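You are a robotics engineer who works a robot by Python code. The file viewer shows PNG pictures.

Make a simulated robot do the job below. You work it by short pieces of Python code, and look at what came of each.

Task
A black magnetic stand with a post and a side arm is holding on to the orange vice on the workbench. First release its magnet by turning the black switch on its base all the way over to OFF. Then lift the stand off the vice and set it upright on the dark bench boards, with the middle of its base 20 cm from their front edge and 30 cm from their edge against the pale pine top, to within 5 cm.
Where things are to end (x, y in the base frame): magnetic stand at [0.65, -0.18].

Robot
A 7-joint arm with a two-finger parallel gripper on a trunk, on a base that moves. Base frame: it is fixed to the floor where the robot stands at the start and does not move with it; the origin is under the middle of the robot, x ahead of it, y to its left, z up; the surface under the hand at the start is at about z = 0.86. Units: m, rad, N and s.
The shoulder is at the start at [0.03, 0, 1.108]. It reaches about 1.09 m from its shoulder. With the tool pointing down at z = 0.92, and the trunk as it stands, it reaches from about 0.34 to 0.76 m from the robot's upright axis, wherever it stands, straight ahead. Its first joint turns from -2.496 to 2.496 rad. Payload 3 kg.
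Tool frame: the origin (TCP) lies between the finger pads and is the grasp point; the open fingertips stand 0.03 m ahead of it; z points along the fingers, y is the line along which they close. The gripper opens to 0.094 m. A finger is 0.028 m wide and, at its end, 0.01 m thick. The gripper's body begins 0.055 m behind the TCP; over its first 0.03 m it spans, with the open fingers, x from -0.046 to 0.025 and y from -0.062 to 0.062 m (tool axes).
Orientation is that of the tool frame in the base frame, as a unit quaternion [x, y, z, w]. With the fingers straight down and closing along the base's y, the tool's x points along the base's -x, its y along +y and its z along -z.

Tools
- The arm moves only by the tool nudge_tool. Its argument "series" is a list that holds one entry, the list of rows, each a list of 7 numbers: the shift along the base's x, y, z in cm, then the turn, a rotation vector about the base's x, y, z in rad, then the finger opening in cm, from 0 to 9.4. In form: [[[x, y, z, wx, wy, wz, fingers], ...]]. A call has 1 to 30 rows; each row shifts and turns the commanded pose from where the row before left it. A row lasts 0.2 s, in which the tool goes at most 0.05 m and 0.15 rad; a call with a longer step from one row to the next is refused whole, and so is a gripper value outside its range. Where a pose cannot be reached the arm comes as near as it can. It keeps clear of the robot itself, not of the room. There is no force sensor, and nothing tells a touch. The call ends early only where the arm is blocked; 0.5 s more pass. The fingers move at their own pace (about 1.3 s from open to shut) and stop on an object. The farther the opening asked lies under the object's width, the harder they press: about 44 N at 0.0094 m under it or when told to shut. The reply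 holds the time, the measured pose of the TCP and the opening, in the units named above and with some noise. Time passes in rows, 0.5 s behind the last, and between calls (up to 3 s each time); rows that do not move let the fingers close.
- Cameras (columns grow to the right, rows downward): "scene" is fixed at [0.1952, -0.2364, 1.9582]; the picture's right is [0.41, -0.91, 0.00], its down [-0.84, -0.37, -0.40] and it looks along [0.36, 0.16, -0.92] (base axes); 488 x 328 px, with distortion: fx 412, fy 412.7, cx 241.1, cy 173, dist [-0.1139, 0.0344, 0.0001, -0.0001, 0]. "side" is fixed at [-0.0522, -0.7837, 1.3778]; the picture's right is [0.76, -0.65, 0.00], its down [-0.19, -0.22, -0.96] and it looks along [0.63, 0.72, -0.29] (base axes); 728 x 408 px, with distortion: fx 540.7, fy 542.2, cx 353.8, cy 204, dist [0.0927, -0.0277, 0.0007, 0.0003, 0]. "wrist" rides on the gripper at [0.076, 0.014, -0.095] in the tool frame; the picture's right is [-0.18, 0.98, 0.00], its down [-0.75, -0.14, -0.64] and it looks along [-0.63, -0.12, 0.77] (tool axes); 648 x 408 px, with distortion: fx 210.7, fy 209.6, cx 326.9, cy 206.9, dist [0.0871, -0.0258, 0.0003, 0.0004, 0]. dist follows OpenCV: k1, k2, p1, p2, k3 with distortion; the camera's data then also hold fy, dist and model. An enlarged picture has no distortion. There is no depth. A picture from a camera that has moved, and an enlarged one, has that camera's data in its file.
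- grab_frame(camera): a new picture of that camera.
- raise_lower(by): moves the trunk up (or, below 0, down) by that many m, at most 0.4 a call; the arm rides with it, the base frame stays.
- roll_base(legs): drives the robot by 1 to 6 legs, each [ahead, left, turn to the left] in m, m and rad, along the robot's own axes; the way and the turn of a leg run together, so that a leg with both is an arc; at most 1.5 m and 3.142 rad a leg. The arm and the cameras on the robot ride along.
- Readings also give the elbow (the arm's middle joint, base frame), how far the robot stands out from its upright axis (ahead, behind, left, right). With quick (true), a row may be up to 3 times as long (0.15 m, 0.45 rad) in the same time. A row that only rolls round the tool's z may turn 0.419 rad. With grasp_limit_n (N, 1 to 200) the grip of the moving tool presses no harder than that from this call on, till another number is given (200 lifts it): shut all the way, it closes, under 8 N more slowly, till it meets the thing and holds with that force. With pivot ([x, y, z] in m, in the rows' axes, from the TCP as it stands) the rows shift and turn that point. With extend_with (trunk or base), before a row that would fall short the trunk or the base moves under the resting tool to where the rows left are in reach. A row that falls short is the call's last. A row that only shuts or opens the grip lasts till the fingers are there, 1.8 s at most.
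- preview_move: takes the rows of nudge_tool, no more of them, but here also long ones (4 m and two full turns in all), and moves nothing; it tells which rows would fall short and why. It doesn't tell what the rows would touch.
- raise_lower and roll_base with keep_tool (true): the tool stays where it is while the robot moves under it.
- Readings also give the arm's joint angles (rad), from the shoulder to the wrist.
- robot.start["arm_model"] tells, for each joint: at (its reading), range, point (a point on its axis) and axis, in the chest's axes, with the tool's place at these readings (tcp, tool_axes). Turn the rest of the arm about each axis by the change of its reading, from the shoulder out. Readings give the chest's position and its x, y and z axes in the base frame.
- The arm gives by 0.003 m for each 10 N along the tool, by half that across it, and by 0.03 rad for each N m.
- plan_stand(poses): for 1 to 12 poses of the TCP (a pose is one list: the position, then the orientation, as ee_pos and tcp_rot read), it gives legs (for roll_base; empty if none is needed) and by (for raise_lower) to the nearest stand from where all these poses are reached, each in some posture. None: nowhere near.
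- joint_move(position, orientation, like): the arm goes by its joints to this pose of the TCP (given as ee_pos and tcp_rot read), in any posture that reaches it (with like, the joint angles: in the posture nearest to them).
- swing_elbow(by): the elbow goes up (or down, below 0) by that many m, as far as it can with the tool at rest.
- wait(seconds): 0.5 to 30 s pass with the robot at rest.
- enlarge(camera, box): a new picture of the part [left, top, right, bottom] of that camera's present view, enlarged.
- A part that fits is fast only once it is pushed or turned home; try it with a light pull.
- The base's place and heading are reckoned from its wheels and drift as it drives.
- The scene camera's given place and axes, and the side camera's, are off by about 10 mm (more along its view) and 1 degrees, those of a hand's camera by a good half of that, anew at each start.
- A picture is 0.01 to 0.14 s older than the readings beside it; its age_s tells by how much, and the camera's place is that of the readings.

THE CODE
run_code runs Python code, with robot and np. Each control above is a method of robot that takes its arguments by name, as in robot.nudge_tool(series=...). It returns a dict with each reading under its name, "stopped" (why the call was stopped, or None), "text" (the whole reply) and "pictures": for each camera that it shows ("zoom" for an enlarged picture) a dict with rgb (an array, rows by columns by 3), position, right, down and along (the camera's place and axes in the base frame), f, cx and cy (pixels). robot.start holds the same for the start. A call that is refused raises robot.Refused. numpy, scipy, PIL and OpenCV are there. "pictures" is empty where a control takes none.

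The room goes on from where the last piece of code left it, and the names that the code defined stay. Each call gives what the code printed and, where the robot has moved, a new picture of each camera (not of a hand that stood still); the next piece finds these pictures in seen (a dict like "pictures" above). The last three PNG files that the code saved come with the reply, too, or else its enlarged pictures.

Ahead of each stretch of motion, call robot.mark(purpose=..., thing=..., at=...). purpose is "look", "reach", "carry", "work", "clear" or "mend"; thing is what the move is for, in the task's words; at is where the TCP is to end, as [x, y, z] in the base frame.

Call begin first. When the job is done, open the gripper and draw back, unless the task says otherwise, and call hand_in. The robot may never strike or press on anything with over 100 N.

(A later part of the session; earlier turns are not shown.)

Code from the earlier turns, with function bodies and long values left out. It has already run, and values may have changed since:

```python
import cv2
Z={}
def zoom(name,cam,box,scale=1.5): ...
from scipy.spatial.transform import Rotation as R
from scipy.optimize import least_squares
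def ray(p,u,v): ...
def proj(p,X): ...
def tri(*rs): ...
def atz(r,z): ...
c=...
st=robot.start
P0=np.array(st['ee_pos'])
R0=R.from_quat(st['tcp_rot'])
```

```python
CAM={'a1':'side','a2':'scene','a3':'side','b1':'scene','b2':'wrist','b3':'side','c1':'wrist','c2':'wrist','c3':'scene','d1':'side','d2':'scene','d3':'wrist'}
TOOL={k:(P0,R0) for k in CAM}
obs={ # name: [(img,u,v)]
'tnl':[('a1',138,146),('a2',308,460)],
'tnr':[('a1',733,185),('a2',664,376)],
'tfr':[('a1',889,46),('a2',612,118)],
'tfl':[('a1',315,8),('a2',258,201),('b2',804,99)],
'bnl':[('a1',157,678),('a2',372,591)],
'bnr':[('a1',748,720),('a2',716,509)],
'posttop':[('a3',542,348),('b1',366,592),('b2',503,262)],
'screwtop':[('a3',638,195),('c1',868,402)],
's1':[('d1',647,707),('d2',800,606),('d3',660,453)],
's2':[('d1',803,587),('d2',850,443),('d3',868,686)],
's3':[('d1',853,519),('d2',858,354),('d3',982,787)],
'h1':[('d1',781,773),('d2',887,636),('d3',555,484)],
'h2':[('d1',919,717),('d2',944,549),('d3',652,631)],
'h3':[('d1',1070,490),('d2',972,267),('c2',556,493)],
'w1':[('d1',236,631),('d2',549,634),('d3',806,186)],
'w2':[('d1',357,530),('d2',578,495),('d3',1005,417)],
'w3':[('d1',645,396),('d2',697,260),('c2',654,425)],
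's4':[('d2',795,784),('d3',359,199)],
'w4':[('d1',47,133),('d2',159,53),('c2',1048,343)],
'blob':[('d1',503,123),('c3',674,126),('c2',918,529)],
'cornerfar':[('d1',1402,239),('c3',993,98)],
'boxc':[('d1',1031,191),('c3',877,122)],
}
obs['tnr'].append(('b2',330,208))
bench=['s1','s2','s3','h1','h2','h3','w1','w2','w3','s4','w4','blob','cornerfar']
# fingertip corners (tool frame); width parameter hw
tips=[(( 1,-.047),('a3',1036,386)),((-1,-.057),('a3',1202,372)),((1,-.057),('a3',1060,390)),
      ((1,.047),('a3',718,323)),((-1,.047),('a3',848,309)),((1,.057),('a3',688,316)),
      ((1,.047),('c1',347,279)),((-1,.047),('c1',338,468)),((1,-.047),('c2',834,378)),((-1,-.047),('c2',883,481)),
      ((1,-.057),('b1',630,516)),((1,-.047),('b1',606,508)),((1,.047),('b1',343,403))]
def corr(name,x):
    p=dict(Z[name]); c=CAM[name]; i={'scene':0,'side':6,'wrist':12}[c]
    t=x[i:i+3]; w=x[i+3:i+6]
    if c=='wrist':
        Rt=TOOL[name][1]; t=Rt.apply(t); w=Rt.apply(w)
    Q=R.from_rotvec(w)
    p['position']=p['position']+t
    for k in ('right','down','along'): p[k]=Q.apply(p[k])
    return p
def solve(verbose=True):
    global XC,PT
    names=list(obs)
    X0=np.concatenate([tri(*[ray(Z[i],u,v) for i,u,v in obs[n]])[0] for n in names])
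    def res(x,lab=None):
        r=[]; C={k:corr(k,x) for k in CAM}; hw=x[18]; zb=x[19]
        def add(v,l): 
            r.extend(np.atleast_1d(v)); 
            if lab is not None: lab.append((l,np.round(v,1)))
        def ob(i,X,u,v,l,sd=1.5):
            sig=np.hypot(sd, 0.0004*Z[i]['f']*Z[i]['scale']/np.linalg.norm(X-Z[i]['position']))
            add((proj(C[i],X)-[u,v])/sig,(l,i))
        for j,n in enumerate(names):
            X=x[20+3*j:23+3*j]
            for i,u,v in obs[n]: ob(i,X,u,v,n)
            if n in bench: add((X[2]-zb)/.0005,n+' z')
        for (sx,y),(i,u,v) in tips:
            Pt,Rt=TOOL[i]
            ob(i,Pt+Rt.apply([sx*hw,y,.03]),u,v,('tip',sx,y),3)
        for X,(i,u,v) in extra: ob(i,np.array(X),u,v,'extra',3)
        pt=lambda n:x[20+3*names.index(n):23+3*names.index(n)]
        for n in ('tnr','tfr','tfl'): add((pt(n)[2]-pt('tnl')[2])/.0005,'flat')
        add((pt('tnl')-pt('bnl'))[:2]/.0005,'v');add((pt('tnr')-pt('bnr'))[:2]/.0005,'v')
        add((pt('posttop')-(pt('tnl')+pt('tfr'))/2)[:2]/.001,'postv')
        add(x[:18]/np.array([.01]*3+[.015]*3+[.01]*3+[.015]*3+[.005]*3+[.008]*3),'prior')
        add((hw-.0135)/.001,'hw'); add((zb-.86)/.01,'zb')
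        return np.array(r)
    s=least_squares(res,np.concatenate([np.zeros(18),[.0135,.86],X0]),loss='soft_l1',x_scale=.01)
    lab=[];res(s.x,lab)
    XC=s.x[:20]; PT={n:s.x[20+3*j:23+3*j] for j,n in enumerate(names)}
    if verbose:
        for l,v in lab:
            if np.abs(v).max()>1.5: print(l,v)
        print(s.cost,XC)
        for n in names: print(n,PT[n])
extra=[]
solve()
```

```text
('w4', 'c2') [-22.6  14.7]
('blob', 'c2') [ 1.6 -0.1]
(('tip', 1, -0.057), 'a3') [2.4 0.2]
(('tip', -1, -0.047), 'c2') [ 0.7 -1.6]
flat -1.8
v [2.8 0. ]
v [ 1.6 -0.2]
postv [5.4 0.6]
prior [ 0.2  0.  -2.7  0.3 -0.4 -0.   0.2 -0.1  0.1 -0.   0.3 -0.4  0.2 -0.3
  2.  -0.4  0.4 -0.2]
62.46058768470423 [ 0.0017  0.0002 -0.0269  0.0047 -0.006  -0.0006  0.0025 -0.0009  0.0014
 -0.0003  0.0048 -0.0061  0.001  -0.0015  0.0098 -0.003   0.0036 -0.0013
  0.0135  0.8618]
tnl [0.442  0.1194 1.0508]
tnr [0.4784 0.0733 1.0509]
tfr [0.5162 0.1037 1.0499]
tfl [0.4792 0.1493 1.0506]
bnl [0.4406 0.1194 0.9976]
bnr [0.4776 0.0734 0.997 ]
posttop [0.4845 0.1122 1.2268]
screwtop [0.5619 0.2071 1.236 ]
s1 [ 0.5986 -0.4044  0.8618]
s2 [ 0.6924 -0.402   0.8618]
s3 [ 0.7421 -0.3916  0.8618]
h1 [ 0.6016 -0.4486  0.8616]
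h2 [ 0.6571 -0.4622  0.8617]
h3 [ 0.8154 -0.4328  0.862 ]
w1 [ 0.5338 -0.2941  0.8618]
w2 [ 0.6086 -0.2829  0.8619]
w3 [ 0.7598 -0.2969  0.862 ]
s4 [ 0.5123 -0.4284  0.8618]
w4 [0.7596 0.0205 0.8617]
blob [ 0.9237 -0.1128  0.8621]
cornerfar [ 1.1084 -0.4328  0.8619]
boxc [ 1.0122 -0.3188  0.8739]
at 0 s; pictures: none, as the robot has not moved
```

```python
obs['w4']=obs['w4'][:2]
def solve(verbose=True):
    global XC,PT
    names=list(obs)
    X0=np.concatenate([tri(*[ray(Z[i],u,v) for i,u,v in obs[n]])[0] for n in names])
    def res(x,lab=None):
        r=[]; C={k:corr(k,x) for k in CAM}; hw=x[18]; zb=x[19]
        def add(v,l): 
            r.extend(np.atleast_1d(v)); 
            if lab is not None: lab.append((l,np.round(v,1)))
        def ob(i,X,u,v,l,sd=1.5):
            sig=np.hypot(sd, 0.0004*Z[i]['f']*Z[i]['scale']/np.linalg.norm(X-Z[i]['position']))
            add((proj(C[i],X)-[u,v])/sig,(l,i))
        for j,n in enumerate(names):
            X=x[20+3*j:23+3*j]
            for i,u,v in obs[n]: ob(i,X,u,v,n)
            if n in bench: add((X[2]-zb)/.0005,n+' z')
        for (sx,y),(i,u,v) in tips:
            Pt,Rt=TOOL[i]
            ob(i,Pt+Rt.apply([sx*hw,y,.03]),u,v,('tip',sx,y),3)
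        for X,(i,u,v) in extra: ob(i,np.array(X),u,v,'extra',3)
        add(x[:18]/np.array([.01]*3+[.015]*3+[.01]*3+[.015]*3+[.005]*3+[.008]*3),'prior')
        add((hw-.0135)/.001,'hw'); add((zb-.86)/.01,'zb')
        return np.array(r)
    s=least_squares(res,np.concatenate([np.zeros(18),[.0135,.86],X0]),loss='soft_l1',x_scale=.01)
    lab=[];res(s.x,lab)
    XC=s.x[:20]; PT={n:s.x[20+3*j:23+3*j] for j,n in enumerate(names)}
    if verbose:
        for l,v in lab:
            if np.abs(v).max()>1.5: print(l,v)
        print(s.cost,XC)
        for n in names: print(n,PT[n])
solve()
def T(*o): return tri(*[ray(corr(i,XC),u,v) for i,u,v in o])
print('edge', [atz(ray(corr('d2',XC),*q),XC[19]) for q in [(0,582),(886,882),(1078,0)]], [atz(ray(corr('d3',XC),*q),XC[19]) for q in [(113,128),(436,0),(820,820)]])
print('bolt',T(('d1',91,470),('d2',399,513),('d3',1128,224)))
print('knob1',T(('a3',712,515),('b1',470,620),('b2',300,540)))
print('knob2',T(('a3',925,380),('c1',275,495)))
zoom('e1','side',[262,212,282,236],2)
zoom('e2','scene',[160,162,180,182],2)
```

```text
(('tip', 1, -0.057), 'a3') [2.3 0.2]
prior [ 0.5  0.3 -2.3  0.   0.  -0.1  0.1 -0.3  0.4 -0.   0.5 -0.4  0.1 -0.2
  1.9  0.   1.   0.1]
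13.79982619004381 [ 0.0053  0.0033 -0.0226  0.0004  0.0001 -0.002   0.0011 -0.0031  0.0036
 -0.0006  0.0072 -0.0064  0.0003 -0.0009  0.0097  0.0002  0.0083  0.0006
  0.0134  0.8619]
tnl [0.4409 0.1185 1.0516]
tnr [0.4777 0.0728 1.0508]
tfr [0.5154 0.1033 1.0492]
tfl [0.4785 0.1489 1.0502]
bnl [0.4389 0.1183 0.998 ]
bnr [0.476  0.0723 0.9972]
posttop [0.4847 0.1125 1.227 ]
screwtop [0.5617 0.2066 1.2361]
s1 [ 0.5963 -0.4067  0.8619]
s2 [ 0.6903 -0.4043  0.8618]
s3 [ 0.7399 -0.3939  0.8618]
h1 [ 0.5992 -0.451   0.8618]
h2 [ 0.6547 -0.4646  0.8618]
h3 [ 0.8129 -0.4352  0.862 ]
w1 [ 0.5316 -0.2961  0.8619]
w2 [ 0.6066 -0.2849  0.8619]
w3 [ 0.7575 -0.2992  0.862 ]
s4 [ 0.5098 -0.4311  0.862 ]
w4 [0.757  0.0175 0.8619]
blob [ 0.9207 -0.1154  0.862 ]
cornerfar [ 1.1044 -0.4358  0.8619]
boxc [ 1.0094 -0.3215  0.8735]
edge [array([ 0.4449, -0.0331,  0.8619]), array([ 0.4827, -0.4847,  0.8619]), array([ 0.999 , -0.4457,  0.8619])] [array([ 0.4798, -0.4838,  0.8619]), array([ 0.4695, -0.3613,  0.8619]), array([ 0.7423, -0.4682,  0.8619])]
bolt (array([ 0.5585, -0.2043,  0.8678]), [0.0004, 0.0002, 0.0004])
knob1 (array([0.5003, 0.0888, 1.201 ]), [0.0002, 0.0004, 0.0006])
knob2 (array([0.585 , 0.1505, 1.2071]), [0.0005, 0.0005])
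e1 8637.7 1667.3 -113.1 (1456, 818)
e2 5899.8 1265.5 177.8 (976, 654)
at 0 s; pictures: e1.png, e2.png
```

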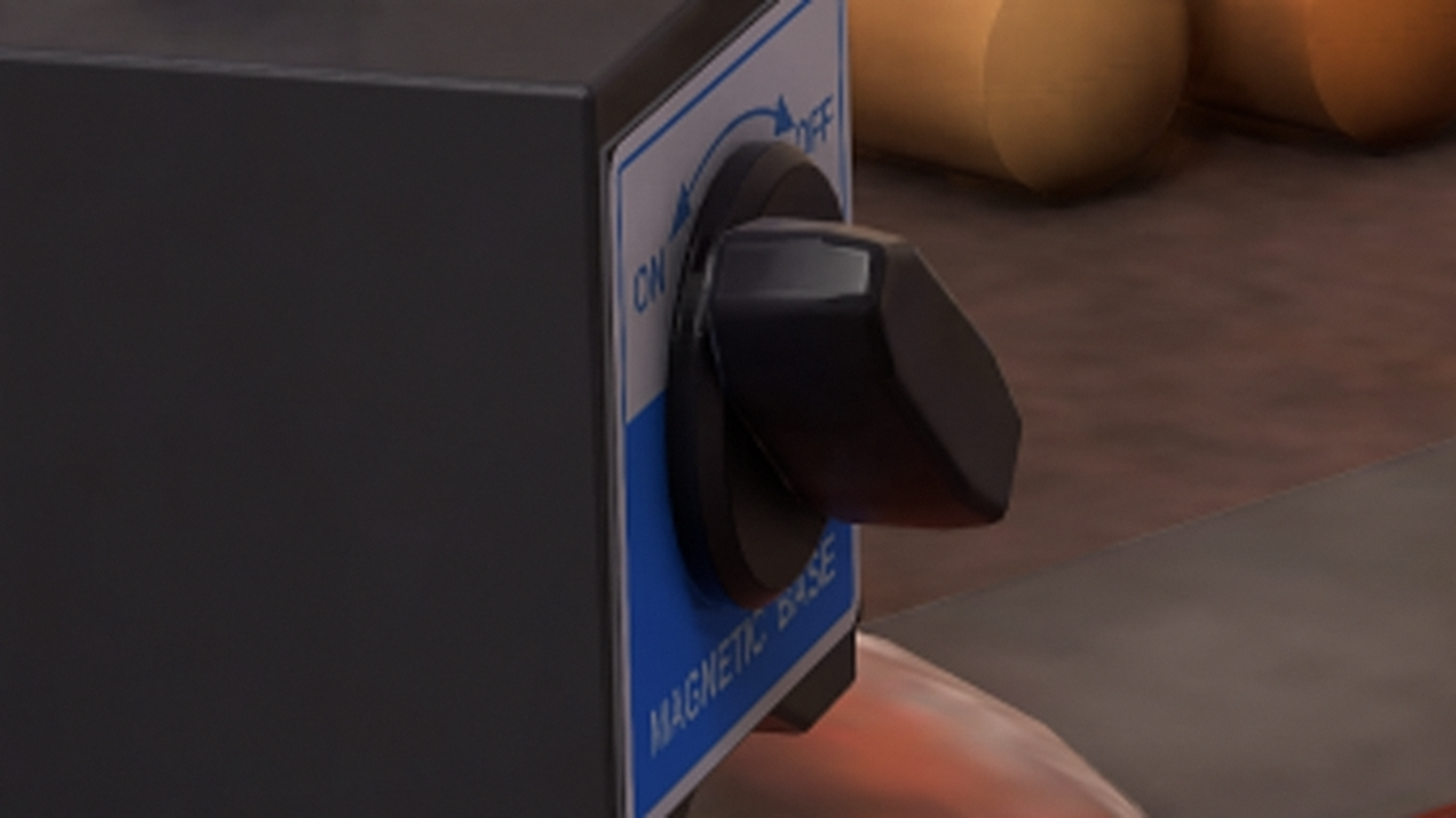

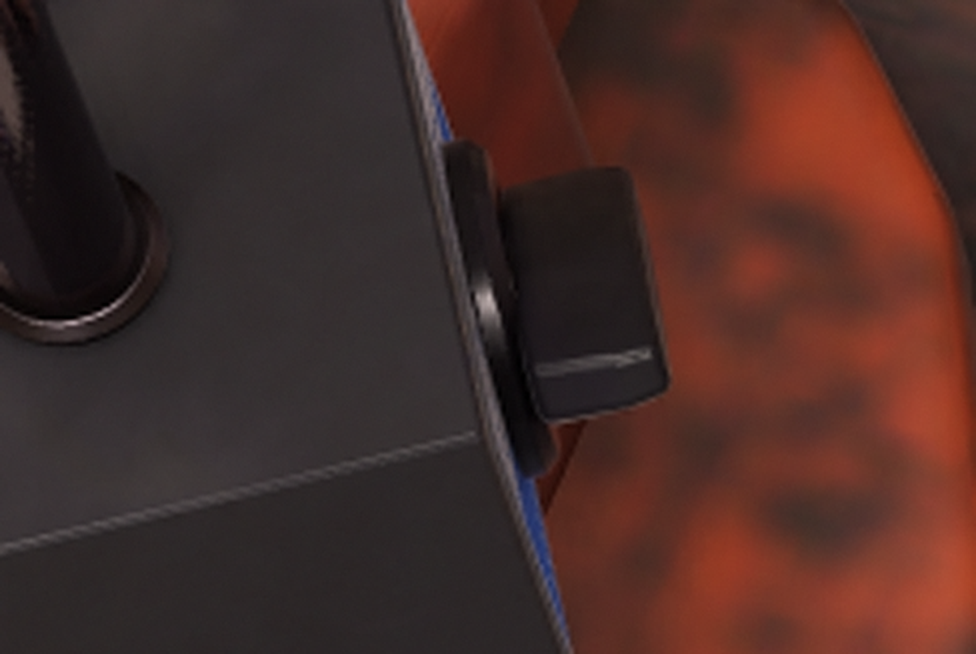

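```python
CAM.update(e1='side',e2='scene'); TOOL.update(e1=(P0,R0),e2=(P0,R0))
ctop=(PT['tnl']+PT['tnr']+PT['tfr']+PT['tfl'])/4
up=PT['posttop']-ctop; up/=np.linalg.norm(up)
n=(PT['tnr']-PT['tnl']+PT['tfr']-PT['tfl']); n-=up*(n@up); n/=np.linalg.norm(n)
rt=np.cross(up,n)  # right as seen facing the label
S=np.array([rt,up,n]); print(ctop,S)
loc=lambda X:S@(np.array(X)-ctop)*1000
for k in ('tnl','tnr','tfr','tfl','bnl','bnr','posttop','screwtop'): print(k,loc(PT[k]))
def onpl(i,u,v,d):
    o,dd=ray(corr(i,XC),u,v); t=((ctop+n*d-o)@n)/(dd@n); return loc(o+t*dd)
for a,b in [((870,275),(652,353)),((1020,420),(625,168)),((872,305),(668,385))]:
    X,e=T(('e1',*a),('e2',*b)); print(loc(X),e)
for d in (.045,.046,.047):
    print(d,[onpl('e1',*q,d)[:2] for q in [(880,305),(885,250),(912,243),(985,345),(1020,420),(1003,512),(975,495),(900,385)]])
print('disc',[onpl('e1',*q,.0315)[:2] for q in [(765,141),(760,608),(668,400),(695,220),(695,560)]])
print('label',[onpl('e1',*q,.030)[:2] for q in [(612,152),(650,285),(815,122),(625,420),(857,612)]])
```

```text
[0.4781 0.1109 1.0504] [[ 0.7771  0.6284 -0.0347]
 [ 0.0372  0.0092  0.9993]
 [ 0.6282 -0.7779 -0.0162]]
tnl [-24.1835  -0.169  -29.3056]
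tnr [-24.267   -0.052   29.3485]
tfr [24.267   0.0776 29.3606]
tfl [ 24.1835   0.1434 -29.4035]
bnl [-24.0264 -53.8226 -29.6003]
bnr [-24.0327 -53.6181  29.5619]
posttop [  0.     176.6476   0.    ]
screwtop [118.6691 189.4876 -24.9986]
[-13.6797 -13.8601  43.7811] [0.0002, 0.0002]
[ 13.2169 -31.5711  44.4517] [0.0, 0.0]
[-16.307  -14.9571  44.5763] [0.0001, 0.0001]
0.045 [array([-16.2458, -14.9576]), array([-15.0252, -11.8019]), array([ -9.6655, -12.9652]), array([  4.5967, -23.925 ]), array([ 11.4847, -30.9918]), array([  7.5893, -35.8449]), array([  1.9248, -32.9293]), array([-12.6559, -21.2052])]
0.046 [array([-19.323 , -13.9503]), array([-18.1063, -10.8046]), array([-12.7635, -11.9642]), array([  1.4534, -22.8892]), array([  8.3196, -29.9336]), array([  4.4365, -34.7713]), array([ -1.21 , -31.865]), array([-15.7445, -20.1781])]
0.047 [array([-22.4002, -12.943 ]), array([-21.1873,  -9.8073]), array([-15.8616, -10.9632]), array([ -1.6898, -21.8535]), array([  5.1544, -28.8755]), array([  1.2837, -33.6978]), array([ -4.3448, -30.8007]), array([-18.8331, -19.151 ])]
disc [array([  3.0608, -11.0742]), array([ -0.1274, -40.6874]), array([-16.8242, -21.837 ]), array([-10.8294, -12.0683]), array([-12.4702, -33.5683])]
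label [array([-21.6973,  -4.5879]), array([-15.2425, -15.0262]), array([ 17.5774, -14.1955]), array([-20.598 , -22.0561]), array([ 23.7897, -48.808 ])]
at 0 s; pictures: none, as the robot has not moved
```

```python
def ori(ang,nn=None,uu=None):
    nn=n if nn is None else nn; uu=up if uu is None else uu
    r_=np.cross(uu,nn); a=np.radians(ang); x=np.cos(a)*uu+np.sin(a)*r_; z=-nn
    return R.from_matrix(np.array([x,np.cross(z,x),z]).T)
SW=ctop+up*(-.0245)
pose=lambda p,r:list(map(float,p))+list(map(float,r.as_quat()))
A=[pose(SW+n*.13,ori(-52)),pose(SW+n*.065,ori(-52)),pose(SW+n*.065,ori(0)),pose(SW+n*.065,ori(65)),pose(ctop+up*.07,ori(0)),pose(ctop+up*.12,ori(0))]
print(np.array(A))
print(robot.plan_stand(poses=A)['text'])
for a in A: print(robot.plan_stand(poses=[a])['text'])
def row(p0,r0,p1,r1,g): return list(map(float,(np.array(p1)-p0)*100))+list(map(float,(r1*r0.inv()).as_rotvec()))+[g]
p1=np.array([.58,-.03,1.24]); 
print(robot.preview_move(series=[[row(P0,R0,p1,R0,9.4),row(p1,R0,SW+n*.13,ori(-52),4),row(SW+n*.13,ori(-52),SW+n*.065,ori(-52),4)]])['text'])
```

```text
[[ 0.5589  0.0095  1.0239  0.0065  0.7013  0.5504 -0.453 ]
 [ 0.518   0.0601  1.0249  0.0065  0.7013  0.5504 -0.453 ]
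 [ 0.518   0.0601  1.0249 -0.3133 -0.6275 -0.2961  0.6484]
 [ 0.518   0.0601  1.0249 -0.6014 -0.3609  0.0987  0.706 ]
 [ 0.4807  0.1115  1.1204 -0.3133 -0.6275 -0.2961  0.6484]
 [ 0.4826  0.112   1.1704 -0.3133 -0.6275 -0.2961  0.6484]]
legs: [[0.15, -0.075, 0.0]]
by: 0.0
legs: [[0.15, -0.075, 0.0]]
by: 0.0
legs: [[0.075, -0.075, 0.0]]
by: 0.0
legs: [[0.075, -0.075, 0.0]]
by: 0.0
legs: [[0.075, -0.075, 0.0]]
by: 0.0
legs: [[0.075, 0.0, 0.0]]
by: 0.0
legs: [[0.0, -0.075, 0.0]]
by: 0.0
would fall short: row 2, 3 (row 2: joint 6 at its end (1 is at the shoulder); short by 0.097 m and 0.698 rad; no clear posture reaches the last pose from here; it does with the base 0.071 m ahead and -0.071 to the left; it does with the tool turned by [0.017, 0.017, -0.262] rad about the base axes; with extend_with the robot looks for a place from which the rows are in reach)
at 0 s; pictures: scene, wrist, side
```

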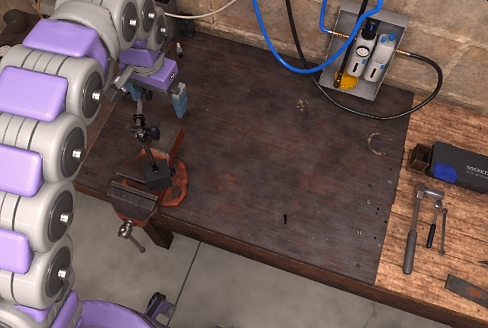

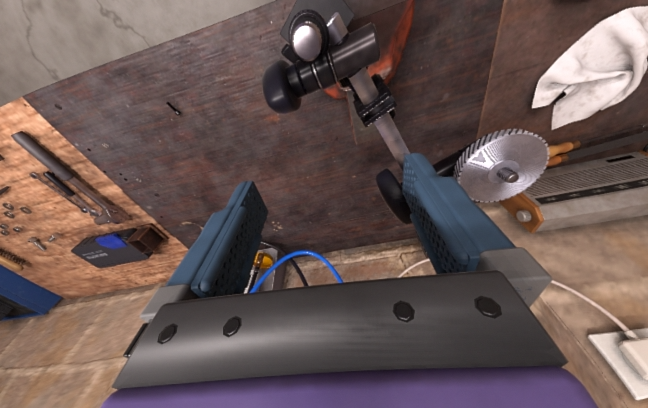

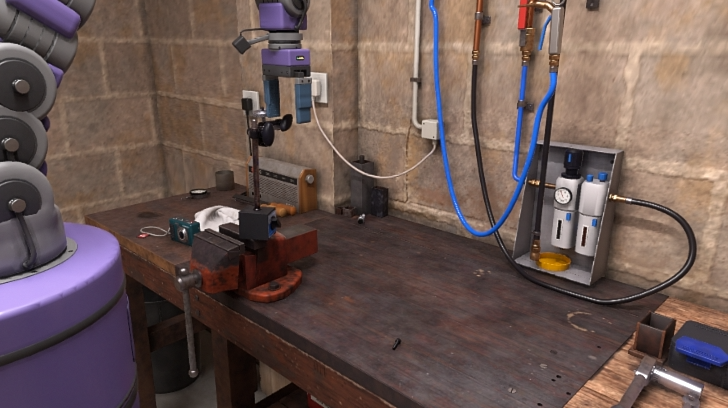

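```python
am=st['arm_model']; q0=np.array(am['at']); rng=np.array(am['range']); ap=np.array(am['point']); ax=np.array(am['axis'])
CH=np.array(st['chest position']); CA=np.array(st['chest axes']).T
def fk(q,base=(0,0,0),dz=0):
    Rm=np.eye(3); t=np.zeros(3); pts=[]
    for i in range(7):
        pts.append(Rm@ap[i]+t)
        Q=R.from_rotvec(ax[i]*(q[i]-q0[i])).as_matrix()
        t=Rm@(ap[i]-Q@ap[i])+t; Rm=Rm@Q
    pts.append(Rm@np.array(am['tcp'])+t)
    B=R.from_euler('z',base[2]).as_matrix()
    pts=(B@(CA@np.array(pts).T+CH[:,None])).T+[base[0],base[1],dz]
    return pts,R.from_matrix(B@CA@Rm@np.array(am['tool_axes']).T)
print(fk(q0)[0],fk(q0)[1].as_quat())
mid=rng.mean(1); half=(rng[:,1]-rng[:,0])/2
def ik(p,r,qi,base=(0,0,0),dz=0,w=.003):
    def f(q):
        pts,rr=fk(q,base,dz)
        return np.concatenate([(pts[-1]-p),.3*(rr*r.inv()).as_rotvec(),w*((q-mid)/half)**3])
    s=least_squares(f,np.clip(qi,rng[:,0]+1e-4,rng[:,1]-1e-4),bounds=(rng[:,0],rng[:,1]))
    return s.x,np.linalg.norm(s.fun[:6])
for base in [(0,-.2,0),(0,-.3,0),(0,-.4,0),(.08,-.2,0),(.08,-.3,0),(.08,-.4,0),(.05,-.5,0)]:
  for dz in (0,-.1):
    q=q0.copy(); q[4]=-1
    q,e=ik(SW+n*.13,ori(-52),q,base,dz); q2,e2=ik(SW+n*.065,ori(65),q,base,dz)
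    print(base,dz,q,round(e,4),q2[5:],round(e2,4),fk(q,base,dz)[0][[3,5]].round(2).tolist())
```

```text
[[ 0.0303 -0.0008  1.108 ]
 [ 0.0657  0.0089  1.3238]
 [ 0.1352  0.0241  1.4402]
 [ 0.3505  0.0574  1.5766]
 [ 0.4156  0.0725  1.5631]
 [ 0.5556  0.1053  1.4482]
 [ 0.5557  0.1053  1.3882]
 [ 0.5557  0.1054  1.2532]] [-0.      1.      0.0001  0.0005]
(0, -0.2, 0) 0 [ 0.1109  0.5519 -0.0453  0.0931  1.2311  0.6807  0.1401] 0.0641 [0.6807 2.1919] 0.0343 [[0.42, -0.23, 1.18], [0.62, -0.15, 1.05]]
(0, -0.2, 0) -0.1 [ 0.2699  0.4986 -0.1652  0.1104  1.3635  0.6807  0.2629] 0.0447 [0.6807 2.3113] 0.0126 [[0.43, -0.24, 1.14], [0.64, -0.15, 1.03]]
(0, -0.3, 0) 0 [-0.2394  0.5707  0.0932  0.0588  1.3469  0.6807  0.2507] 0.067 [0.6643 2.2879] 0.0471 [[0.41, -0.26, 1.16], [0.61, -0.17, 1.06]]
(0, -0.3, 0) -0.1 [-0.1245  0.52    0.0106  0.0752  1.4046  0.6807  0.3648] 0.0383 [0.6807 2.4202] 0.0151 [[0.43, -0.26, 1.11], [0.64, -0.15, 1.03]]
(0, -0.4, 0) 0 [-0.3904  0.5661  0.1008  0.0623  1.4114  0.6257  0.2821] 0.0896 [0.6041 2.3178] 0.0763 [[0.4, -0.3, 1.16], [0.59, -0.18, 1.07]]
(0, -0.4, 0) -0.1 [-0.3926  0.5226  0.1021  0.0655  1.4481  0.647   0.4123] 0.0598 [0.6247 2.4498] 0.046 [[0.42, -0.29, 1.11], [0.62, -0.17, 1.04]]
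(0.08, -0.2, 0) 0 [ 0.2374  0.5476 -0.1418  0.1335  1.1793  0.6807  0.004 ] 0.0149 [0.6535 1.8779] 0.0001 [[0.5, -0.23, 1.18], [0.67, -0.14, 1.03]]
(0.08, -0.2, 0) -0.1 [ 0.5152  0.4896 -0.3491  0.1351  1.4042  0.6807  0.1824] 0.0028 [0.6506 1.7613] 0.0001 [[0.49, -0.25, 1.14], [0.68, -0.14, 1.02]]
(0.08, -0.3, 0) 0 [-0.1558  0.5796  0.0125  0.0754  1.3203  0.6807  0.168 ] 0.0103 [0.642  2.0545] 0.0001 [[0.49, -0.25, 1.15], [0.67, -0.15, 1.03]]
(0.08, -0.3, 0) -0.1 [ 0.1259  0.4827 -0.1967  0.1609  1.4051  0.6525  0.1285] 0.0001 [0.6207 1.9611] 0.0 [[0.52, -0.27, 1.15], [0.68, -0.14, 1.02]]
(0.08, -0.4, 0) 0 [-0.4425  0.5817  0.1004  0.0638  1.4252  0.6417  0.2366] 0.0337 [0.616  2.2706] 0.0234 [[0.47, -0.29, 1.15], [0.65, -0.16, 1.04]]
(0.08, -0.4, 0) -0.1 [-0.4168  0.5305  0.0818  0.0735  1.4509  0.66    0.3609] 0.0007 [0.6043 2.2158] 0.0001 [[0.49, -0.28, 1.1], [0.68, -0.14, 1.02]]
(0.05, -0.5, 0) 0 [-0.557   0.5669  0.1017  0.0676  1.4769  0.5747  0.2833] 0.0887 [0.5484 2.3187] 0.0836 [[0.43, -0.34, 1.16], [0.6, -0.19, 1.06]]
(0.05, -0.5, 0) -0.1 [-0.5568  0.5231  0.1024  0.069   1.4929  0.5943  0.4129] 0.0589 [0.5669 2.4505] 0.0536 [[0.45, -0.33, 1.11], [0.62, -0.18, 1.04]]
at 0 s; pictures: none, as the robot has not moved
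```

```python
zoom('f1','scene',[40,200,280,328],2.5); zoom('f2','side',[0,200,420,408],2)
CAM.update(f1='scene',f2='side'); TOOL.update(f1=(P0,R0),f2=(P0,R0))
for base in [(.12,-.2,0),(.12,-.25,0),(.12,-.3,0),(.12,-.35,0),(.15,-.25,0),(.15,-.3,0),(.15,-.35,0),(.15,-.4,0)]:
  for dz in (0,-.08,-.15):
    q=q0.copy(); q[4]=1
    q,e=ik(SW+n*.12,ori(-52),q,base,dz); q2,e2=ik(SW+n*.065,ori(65),q,base,dz)
    print(base,dz,q,round(e,4),q2[5:],round(e2,4),fk(q,base,dz)[0][[3,5]].round(2).tolist())
```

```text
f1 806.7 410.4 -20.7 (1220, 817)
f2 962.8 610.2 44.2 (1456, 818)
(0.12, -0.2, 0) 0 [ 0.1964  0.5178 -0.1393  0.2101  1.1212  0.6594 -0.2172] 0.0001 [0.6218 1.6855] 0.0 [[0.55, -0.22, 1.22], [0.68, -0.13, 1.02]]
(0.12, -0.2, 0) -0.08 [ 0.0363  0.4329 -0.0308  0.2983  1.0365  0.6578 -0.3359] 0.0001 [0.6202 1.6151] 0.0 [[0.57, -0.21, 1.23], [0.68, -0.13, 1.02]]
(0.12, -0.2, 0) -0.15 [-0.1435  0.3733  0.1451  0.3332  0.8543  0.6572 -0.2931] 0.0001 [0.6132 1.6974] 0.0 [[0.56, -0.21, 1.23], [0.68, -0.13, 1.02]]
(0.12, -0.25, 0) 0 [ 0.0979  0.5256 -0.1295  0.1971  1.1947  0.6454 -0.1624] 0.0001 [0.6104 1.7544] 0.0 [[0.55, -0.23, 1.21], [0.68, -0.13, 1.02]]
(0.12, -0.25, 0) -0.08 [ 0.0054  0.4383 -0.0793  0.2881  1.1696  0.6443 -0.2829] 0.0 [0.6123 1.6604] 0.0 [[0.57, -0.22, 1.23], [0.68, -0.13, 1.02]]
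(0.12, -0.25, 0) -0.15 [-0.2288  0.3779  0.1401  0.3268  0.9445  0.6441 -0.2568] 0.0001 [0.6048 1.734 ] 0.0 [[0.56, -0.22, 1.22], [0.68, -0.13, 1.02]]
(0.12, -0.3, 0) 0 [-0.0331  0.5365 -0.0956  0.1759  1.2583  0.6358 -0.0923] 0.0001 [0.6018 1.8355] 0.0001 [[0.54, -0.25, 1.2], [0.68, -0.13, 1.02]]
(0.12, -0.3, 0) -0.08 [ 0.1618  0.4566 -0.2664  0.2369  1.4259  0.6256 -0.1122] 0.0 [0.6049 1.7271] 0.0 [[0.55, -0.25, 1.2], [0.68, -0.13, 1.02]]
(0.12, -0.3, 0) -0.15 [-0.2922  0.3852  0.1142  0.3149  1.0596  0.6336 -0.2105] 0.0 [0.5992 1.7818] 0.0 [[0.56, -0.24, 1.22], [0.68, -0.13, 1.02]]
(0.12, -0.35, 0) 0 [-0.2118  0.5537 -0.0285  0.1401  1.3222  0.6337  0.0099] 0.0001 [0.5985 1.9418] 0.0001 [[0.53, -0.26, 1.18], [0.68, -0.13, 1.02]]
(0.12, -0.35, 0) -0.08 [ 0.077   0.4777 -0.2517  0.1989  1.4711  0.6072  0.0035] 0.0 [0.5915 1.858 ] 0.0 [[0.54, -0.27, 1.18], [0.68, -0.13, 1.02]]
(0.12, -0.35, 0) -0.15 [-0.3104  0.3959  0.0496  0.296   1.2158  0.624  -0.1472] 0.0 [0.5946 1.8453] 0.0 [[0.56, -0.25, 1.2], [0.68, -0.13, 1.02]]
(0.15, -0.25, 0) 0 [ 0.1333  0.5066 -0.1711  0.2484  1.1968  0.6219 -0.3044] 0.0 [0.5939 1.6051] 0.0 [[0.58, -0.23, 1.23], [0.68, -0.13, 1.02]]
(0.15, -0.25, 0) -0.08 [-0.1732  0.4254  0.0749  0.3314  0.9843  0.6228 -0.407 ] 0.0 [0.5883 1.5754] 0.0 [[0.6, -0.22, 1.24], [0.68, -0.13, 1.02]]
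(0.15, -0.25, 0) -0.15 [-0.2993  0.3652  0.2182  0.3589  0.8233  0.6163 -0.3253] 0.0 [0.5757 1.6646] 0.0 [[0.59, -0.23, 1.23], [0.68, -0.13, 1.02]]
(0.15, -0.3, 0) 0 [ 0.0404  0.5167 -0.1643  0.2279  1.2737  0.61   -0.2317] 0.0 [0.584  1.6974] 0.0 [[0.58, -0.25, 1.22], [0.68, -0.13, 1.02]]
(0.15, -0.3, 0) -0.08 [-0.2271  0.4312  0.0394  0.3194  1.1129  0.6145 -0.3573] 0.0 [0.5852 1.6264] 0.0 [[0.59, -0.23, 1.23], [0.68, -0.13, 1.02]]
(0.15, -0.3, 0) -0.15 [-0.3865  0.3712  0.2082  0.3474  0.926   0.6081 -0.286 ] 0.0 [0.5725 1.7073] 0.0 [[0.59, -0.24, 1.22], [0.68, -0.13, 1.02]]
(0.15, -0.35, 0) 0 [-0.0983  0.5291 -0.1226  0.2015  1.3288  0.6021 -0.1496] 0.0001 [0.5764 1.7965] 0.0 [[0.57, -0.26, 1.2], [0.68, -0.13, 1.02]]
(0.15, -0.35, 0) -0.08 [-0.1814  0.4409 -0.0787  0.2951  1.3194  0.6053 -0.2727] 0.0 [0.5818 1.6975] 0.0 [[0.59, -0.24, 1.22], [0.68, -0.13, 1.02]]
(0.15, -0.35, 0) -0.15 [-0.4544  0.3801  0.1802  0.3305  1.0493  0.6023 -0.2352] 0.0 [0.5715 1.7643] 0.0 [[0.58, -0.25, 1.22], [0.68, -0.13, 1.02]]
(0.15, -0.4, 0) 0 [-0.2879  0.5469 -0.0451  0.1614  1.3773  0.6011 -0.0371] 0.0001 [0.5745 1.9243] 0.0001 [[0.55, -0.27, 1.18], [0.68, -0.13, 1.02]]
(0.15, -0.4, 0) -0.08 [-0.0072  0.4724 -0.2681  0.2149  1.5468  0.5796 -0.0358] 0.0 [0.5711 1.8242] 0.0 [[0.56, -0.28, 1.18], [0.68, -0.13, 1.02]]
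(0.15, -0.4, 0) -0.15 [-0.4809  0.3926  0.1178  0.3077  1.2074  0.597  -0.1683] 0.0 [0.5704 1.839 ] 0.0 [[0.57, -0.26, 1.21], [0.68, -0.13, 1.02]]
at 0 s; pictures: f1.png, f2.png
```

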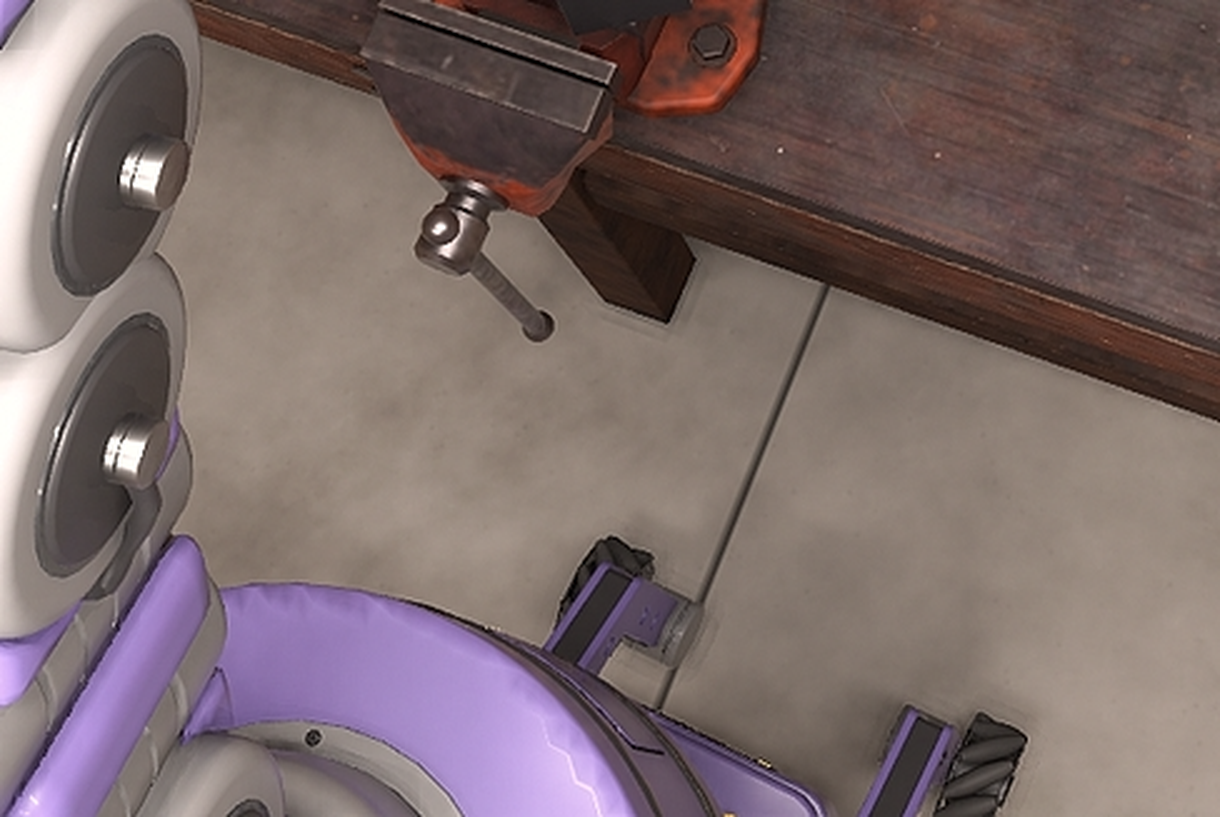

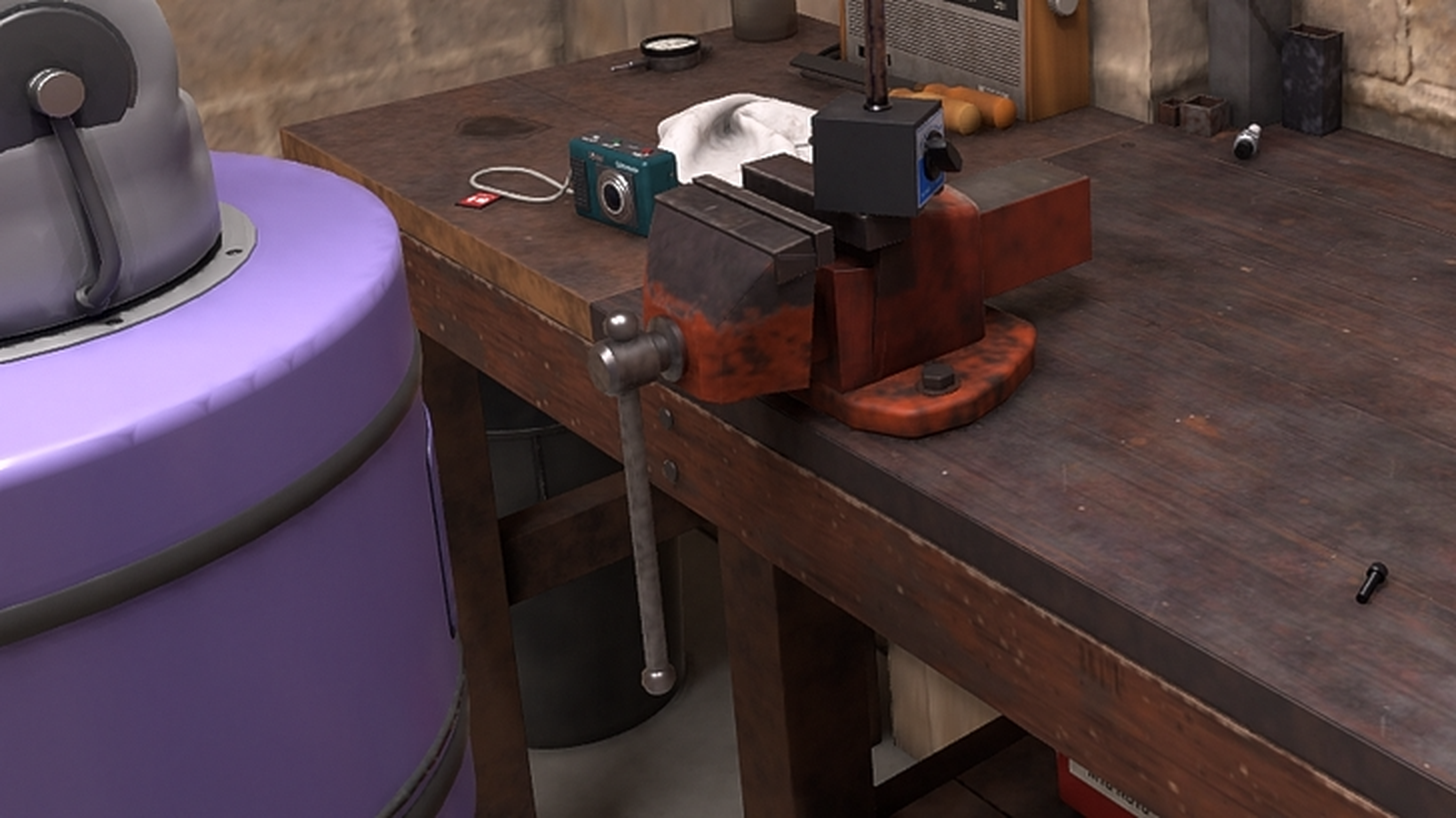

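```python
S0=st['pictures']
print('hose',tri(ray(S0['side'],480,234),ray(S0['scene'],300,71)))
base=(.14,-.22,0)
q=q0.copy(); q[4]=1
for p,r in [(SW+n*.12,ori(-52)),(SW+n*.065,ori(-52)),(SW+n*.065,ori(65)),(ctop+up*.07,ori(0)),(ctop+up*.12,ori(0))]:
    q,e=ik(p,r,q,base); print(q,e)
for yaw in (0,-30,-60,-90):
    r=R.from_euler('z',yaw,degrees=True)*ori(0); qq,e=ik(np.array([.65,-.18,.986]),r,q,base); print(yaw,qq,e,fk(qq,base)[0][3:].round(2).tolist())
def state(r):
    global LAST,PC,RC
    LAST=r; PC=np.array(r['ee_pos']); RC=R.from_quat(r['tcp_rot']); print(r['text'])
robot.mark(purpose='reach',thing='black switch of the magnetic stand',at=[float(v) for v in SW+n*.065])
r=robot.nudge_tool(series=[[[0,0,1.5,0,0,0,9.4],[0,0,2,0,0,0,9.4],[0,0,1.5,0,0,0,9.4]]]); state(r)
if r['stopped'] is None and PC[2]>1.29:
    r=robot.roll_base(legs=[[.14,-.22,0]]); state(r)
```

```text
hose (array([ 0.9696, -0.0757,  0.9392]), [0.0133, 0.0133])
[ 0.1787  0.5077 -0.1609  0.2405  1.1464  0.6371 -0.2928] 5.652595916820783e-05
[ 0.0724  0.4944 -0.1574  0.2875  1.2     0.6045 -0.4171] 3.836709070752086e-05
[ 0.0302  0.4933 -0.1245  0.2916  1.1736  0.6052  1.6107] 4.074108526195424e-05
[-0.4658  0.4018  0.2459  0.386   0.8869  0.5595  0.4135] 2.6583722201706698e-05
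[-0.4775  0.3592  0.2836  0.4045  0.8296  0.5494  0.4847] 2.308760210928657e-05
0 [ 0.4675  0.5234 -0.1178  0.1727  0.9284  0.6807  0.6983] 0.07835060996384376 [[0.55, -0.36, 1.21], [0.6, -0.37, 1.17], [0.71, -0.32, 1.02], [0.68, -0.27, 1.02], [0.61, -0.16, 1.0]]
-30 [ 0.5104  0.5628 -0.0556  0.1646  1.1643  0.6536  0.757 ] 0.00010764471585942919 [[0.52, -0.39, 1.17], [0.56, -0.41, 1.12], [0.68, -0.37, 0.98], [0.67, -0.31, 0.98], [0.65, -0.18, 0.99]]
-60 [ 0.5317  0.52   -0.013   0.3595  1.4367  0.5355  0.1768] 2.4858825893605873e-05 [[0.52, -0.42, 1.21], [0.53, -0.43, 1.15], [0.58, -0.36, 0.98], [0.6, -0.31, 0.98], [0.65, -0.18, 0.99]]
-90 [ 0.1179  0.5325  0.3603  0.4796  1.6082  0.5405 -0.3324] 3.307593259335637e-05 [[0.49, -0.42, 1.2], [0.48, -0.4, 1.14], [0.5, -0.3, 0.98], [0.54, -0.26, 0.98], [0.65, -0.18, 0.99]]
t: 1.8
ee_pos: [0.5575, 0.1059, 1.3025]
tcp_rot: [0.001, 1.0, 0.0, -0.001]
gripper_width: 0.0942
joint angles: [-0.269, 0.176, 0.051, 0.265, -0.089, 0.515, 0.22]
elbow: [0.3385, 0.0576, 1.5956]
joints allow a turn about the tool's z of: [2.793, -3.316]
trunk travel left (down, up): [-0.2, 0.19]
robot x, y, heading: [0.0002, -0.0006, -0.001]
stands out: [0.62, 0.265, 0.235, 0.235]
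chest position: [0.0029, 0.0006, 1.1922]
chest axes: [[1.0, 0.0, -0.0022], [0.0, 1.0, -0.0011], [0.0022, 0.0011, 1.0]]
t: 4.2
ee_pos: [0.6919, -0.1138, 1.3023]
tcp_rot: [0.001, 1.0, 0.0, -0.001]
gripper_width: 0.0942
joint angles: [-0.269, 0.176, 0.051, 0.265, -0.089, 0.515, 0.22]
elbow: [0.4737, -0.1655, 1.5967]
trunk travel left (down, up): [-0.2, 0.19]
robot x, y, heading: [0.133, -0.2173, -0.004]
stands out: [0.62, 0.29, 0.266, 0.265]
chest position: [0.1379, -0.2175, 1.1918]
chest axes: [[1.0, -0.0005, -0.0024], [0.0005, 1.0, -0.0011], [0.0024, 0.0011, 1.0]]
at 4 s; pictures: scene, wrist, side
```

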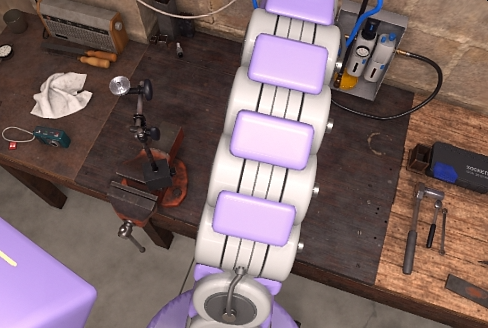

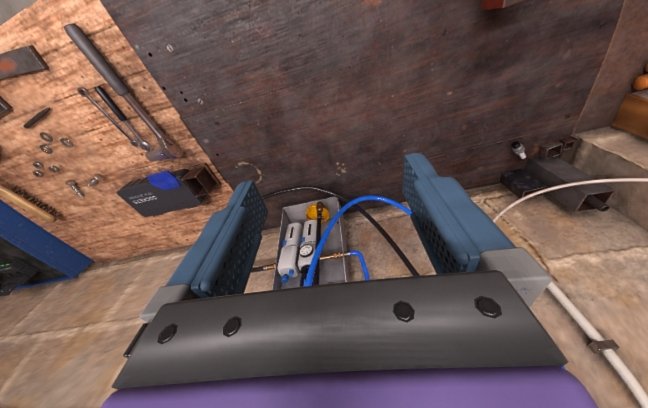

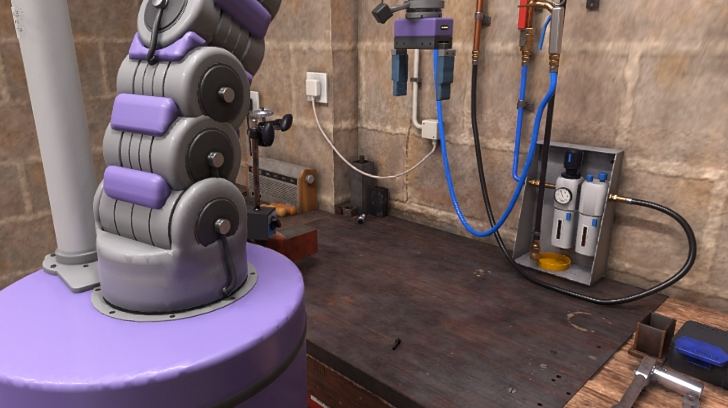

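```python
def zz(name,cam,box,scale=2):
    p=zoom(name,cam,box,scale); CAM[name]=cam; TOOL[name]=(PC.copy(),RC); return p
g=robot.grab_frame(camera='wrist'); print(g.keys(), g['text'], g['pictures']['wrist']['position'])
for i in range(4):
    g=robot.grab_frame(camera='wrist'); print(g.get('ee_pos'), g['pictures']['wrist']['position'])
zz('g1','side',[380,30,470,110]); zz('g2','wrist',[110,20,380,200])
for y in (-.057,-.047,.047,.057):
    for x in (.0134,-.0134):
        X=PC+RC.apply([x,y,.03]); print(x,y,X,proj(corr('g1',XC),X))
for k in bench: print(k,proj(corr('g2',XC),PT[k]))
```

```text
dict_keys(['stopped', 'text', 'taken', 'pictures']) taken [ 0.6178 -0.0996  1.3967]
None [ 0.6178 -0.0996  1.3967]
None [ 0.6178 -0.0996  1.3967]
None [ 0.6178 -0.0996  1.3967]
None [ 0.6178 -0.0996  1.3967]
g1 2800.5 -2.3 891.0 (1456, 818)
g2 503.0 505.5 426.4 (1296, 822)
0.0134 -0.057 [ 0.6783 -0.1708  1.2723] [856.969  711.6577]
-0.0134 -0.057 [ 0.7051 -0.1708  1.2723] [960.8149 699.3208]
0.0134 -0.047 [ 0.6783 -0.1608  1.2723] [811.2293 706.6477]
-0.0134 -0.047 [ 0.7051 -0.1608  1.2723] [915.0965 694.4916]
0.0134 0.047 [ 0.6785 -0.0668  1.2723] [413.2184 663.0529]
-0.0134 0.047 [ 0.7053 -0.0668  1.2723] [516.7485 652.4142]
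0.0134 0.057 [ 0.6786 -0.0568  1.2723] [374.0002 658.7573]
-0.0134 0.057 [ 0.7054 -0.0568  1.2723] [477.4462 648.2627]
s1 [303.7917 136.3313]
s2 [428.9331 368.3907]
s3 [500.1108 466.7321]
h1 [216.7002 167.42  ]
h2 [270.7062 313.6622]
h3 [497.2577 609.7811]
w1 [ 461.71   -138.8405]
w2 [580.2867 100.1985]
w3 [686.8413 466.7684]
s4 [ 102.6657 -125.8798]
w4 [1314.6346  341.9927]
blob [1085.4111  684.4072]
cornerfar [693.2209 966.3528]
at 4 s; pictures: g1.png, g2.png
```

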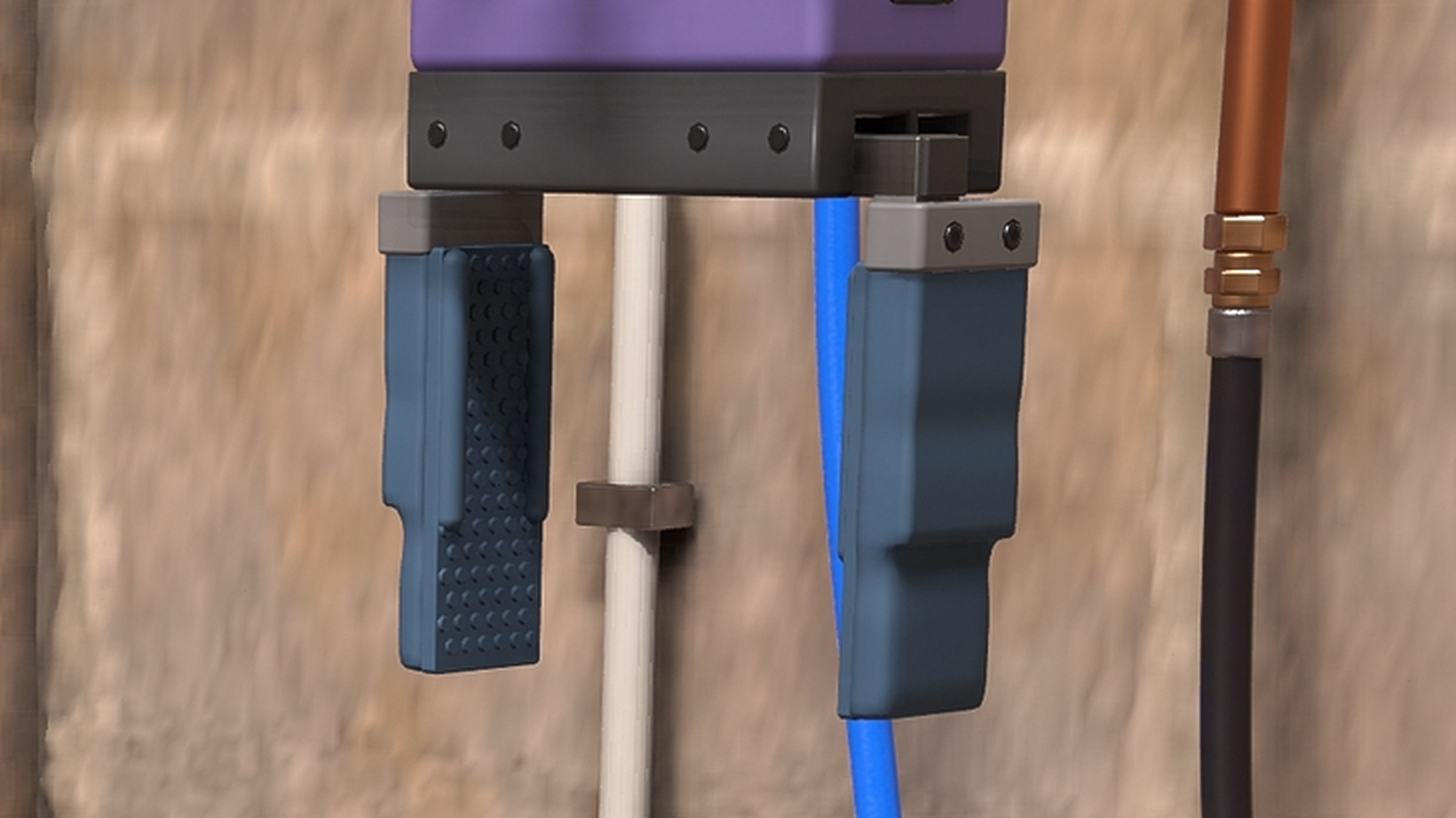

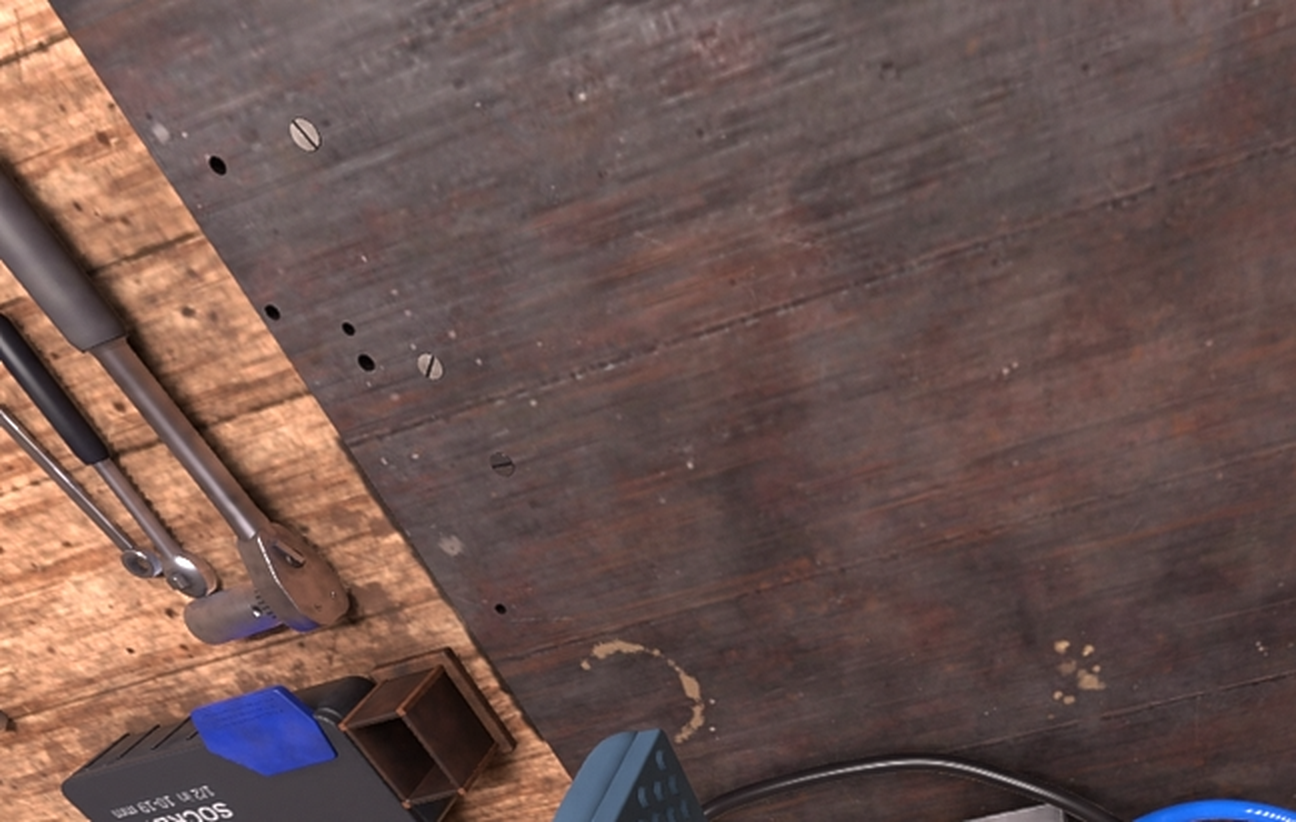

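```python
from scipy.spatial.transform import Slerp
print(seen['wrist']['position'], S0['wrist']['position'])
w0=S0['wrist']; RW=R0.inv()*R.from_matrix(np.array([w0['right'],w0['down'],w0['along']]).T)
def toolpose(p):
    Rt=R.from_matrix(np.array([p['right'],p['down'],p['along']]).T)*RW.inv()
    return p['position']-Rt.apply([.076,.014,-.095]),Rt
print(toolpose(w0)[0],toolpose(g['pictures']['wrist'])[0],toolpose(g['pictures']['wrist'])[1].as_quat())
def bez(ps,t):
    ps=[np.array(p,float) for p in ps]
    while len(ps)>1: ps=[a*(1-t)+b*t for a,b in zip(ps,ps[1:])]
    return ps[0]
def ease(t): return .5*t+.5*(3*t*t-2*t**3)
def curve(ps,r0,r1,g0,g1,N,rf=lambda t:t):
    sl=Slerp([0,1],R.concatenate([r0,r1])); rows=[]; pp,rp=np.array(ps[0]),r0; poses=[]
    for i in range(1,N+1):
        t=ease(i/N); p=bez(ps,t); r=sl(min(1,max(0,rf(t)))); rows.append(row(pp,rp,p,r,float(g0+(g1-g0)*t))); pp,rp=p,r; poses.append((p,r))
    a=np.array(rows); print('max step',np.linalg.norm(a[:,:3],axis=1).max(),np.linalg.norm(a[:,3:6],axis=1).max())
    return rows,poses
Pn,Rn=toolpose(g['pictures']['wrist'])
PRE=SW+n*.112
rows,poses=curve([Pn,SW+n*.17+up*.06,PRE],Rn,ori(-52),9.4,3.0,17)
q=np.array(LAST['joint angles'])
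for p,r_ in poses[1::2]:
    q,e=ik(p,r_,q,(.135,-.218,0)); print(p,q,round(e,4))
print(robot.preview_move(series=[rows])['text'])
```

```text
[ 0.6178 -0.0996  1.3967] [0.4819 0.1224 1.3469]
[0.5577 0.1082 1.2517] [ 0.6935 -0.1139  1.3015] [ 0.0002  1.     -0.0012 -0.0015]
max step 2.846310595243172 0.11661036240056163
[ 0.6772 -0.0997  1.2684] [-0.2074  0.1782  0.0245  0.2988  0.0647  0.4914  0.177 ] 0.0
[ 0.6557 -0.0807  1.2252] [-0.2029  0.202   0.0547  0.3179  0.1649  0.4736  0.1128] 0.0
[ 0.632  -0.0595  1.1783] [-0.1951  0.239   0.0892  0.3317  0.2845  0.4641  0.0083] 0.0
[ 0.6088 -0.0382  1.1334] [-0.1793  0.2878  0.1114  0.3361  0.4279  0.4722 -0.1246] 0.0
[ 0.5882 -0.0186  1.0945] [-0.1492  0.3433  0.1034  0.33    0.5944  0.5012 -0.2535] 0.0
[ 0.5713 -0.0019  1.0639] [-0.0866  0.3987  0.0488  0.3146  0.7817  0.5448 -0.3428] 0.0
[0.5587 0.0112 1.0421] [ 0.0296  0.4485 -0.0551  0.289   0.9777  0.5898 -0.363 ] 0.0
[0.5503 0.0204 1.0284] [ 0.1527  0.4917 -0.1499  0.2533  1.1227  0.6238 -0.3115] 0.0
every row is in reach
at 4 s; pictures: scene, wrist, side
```

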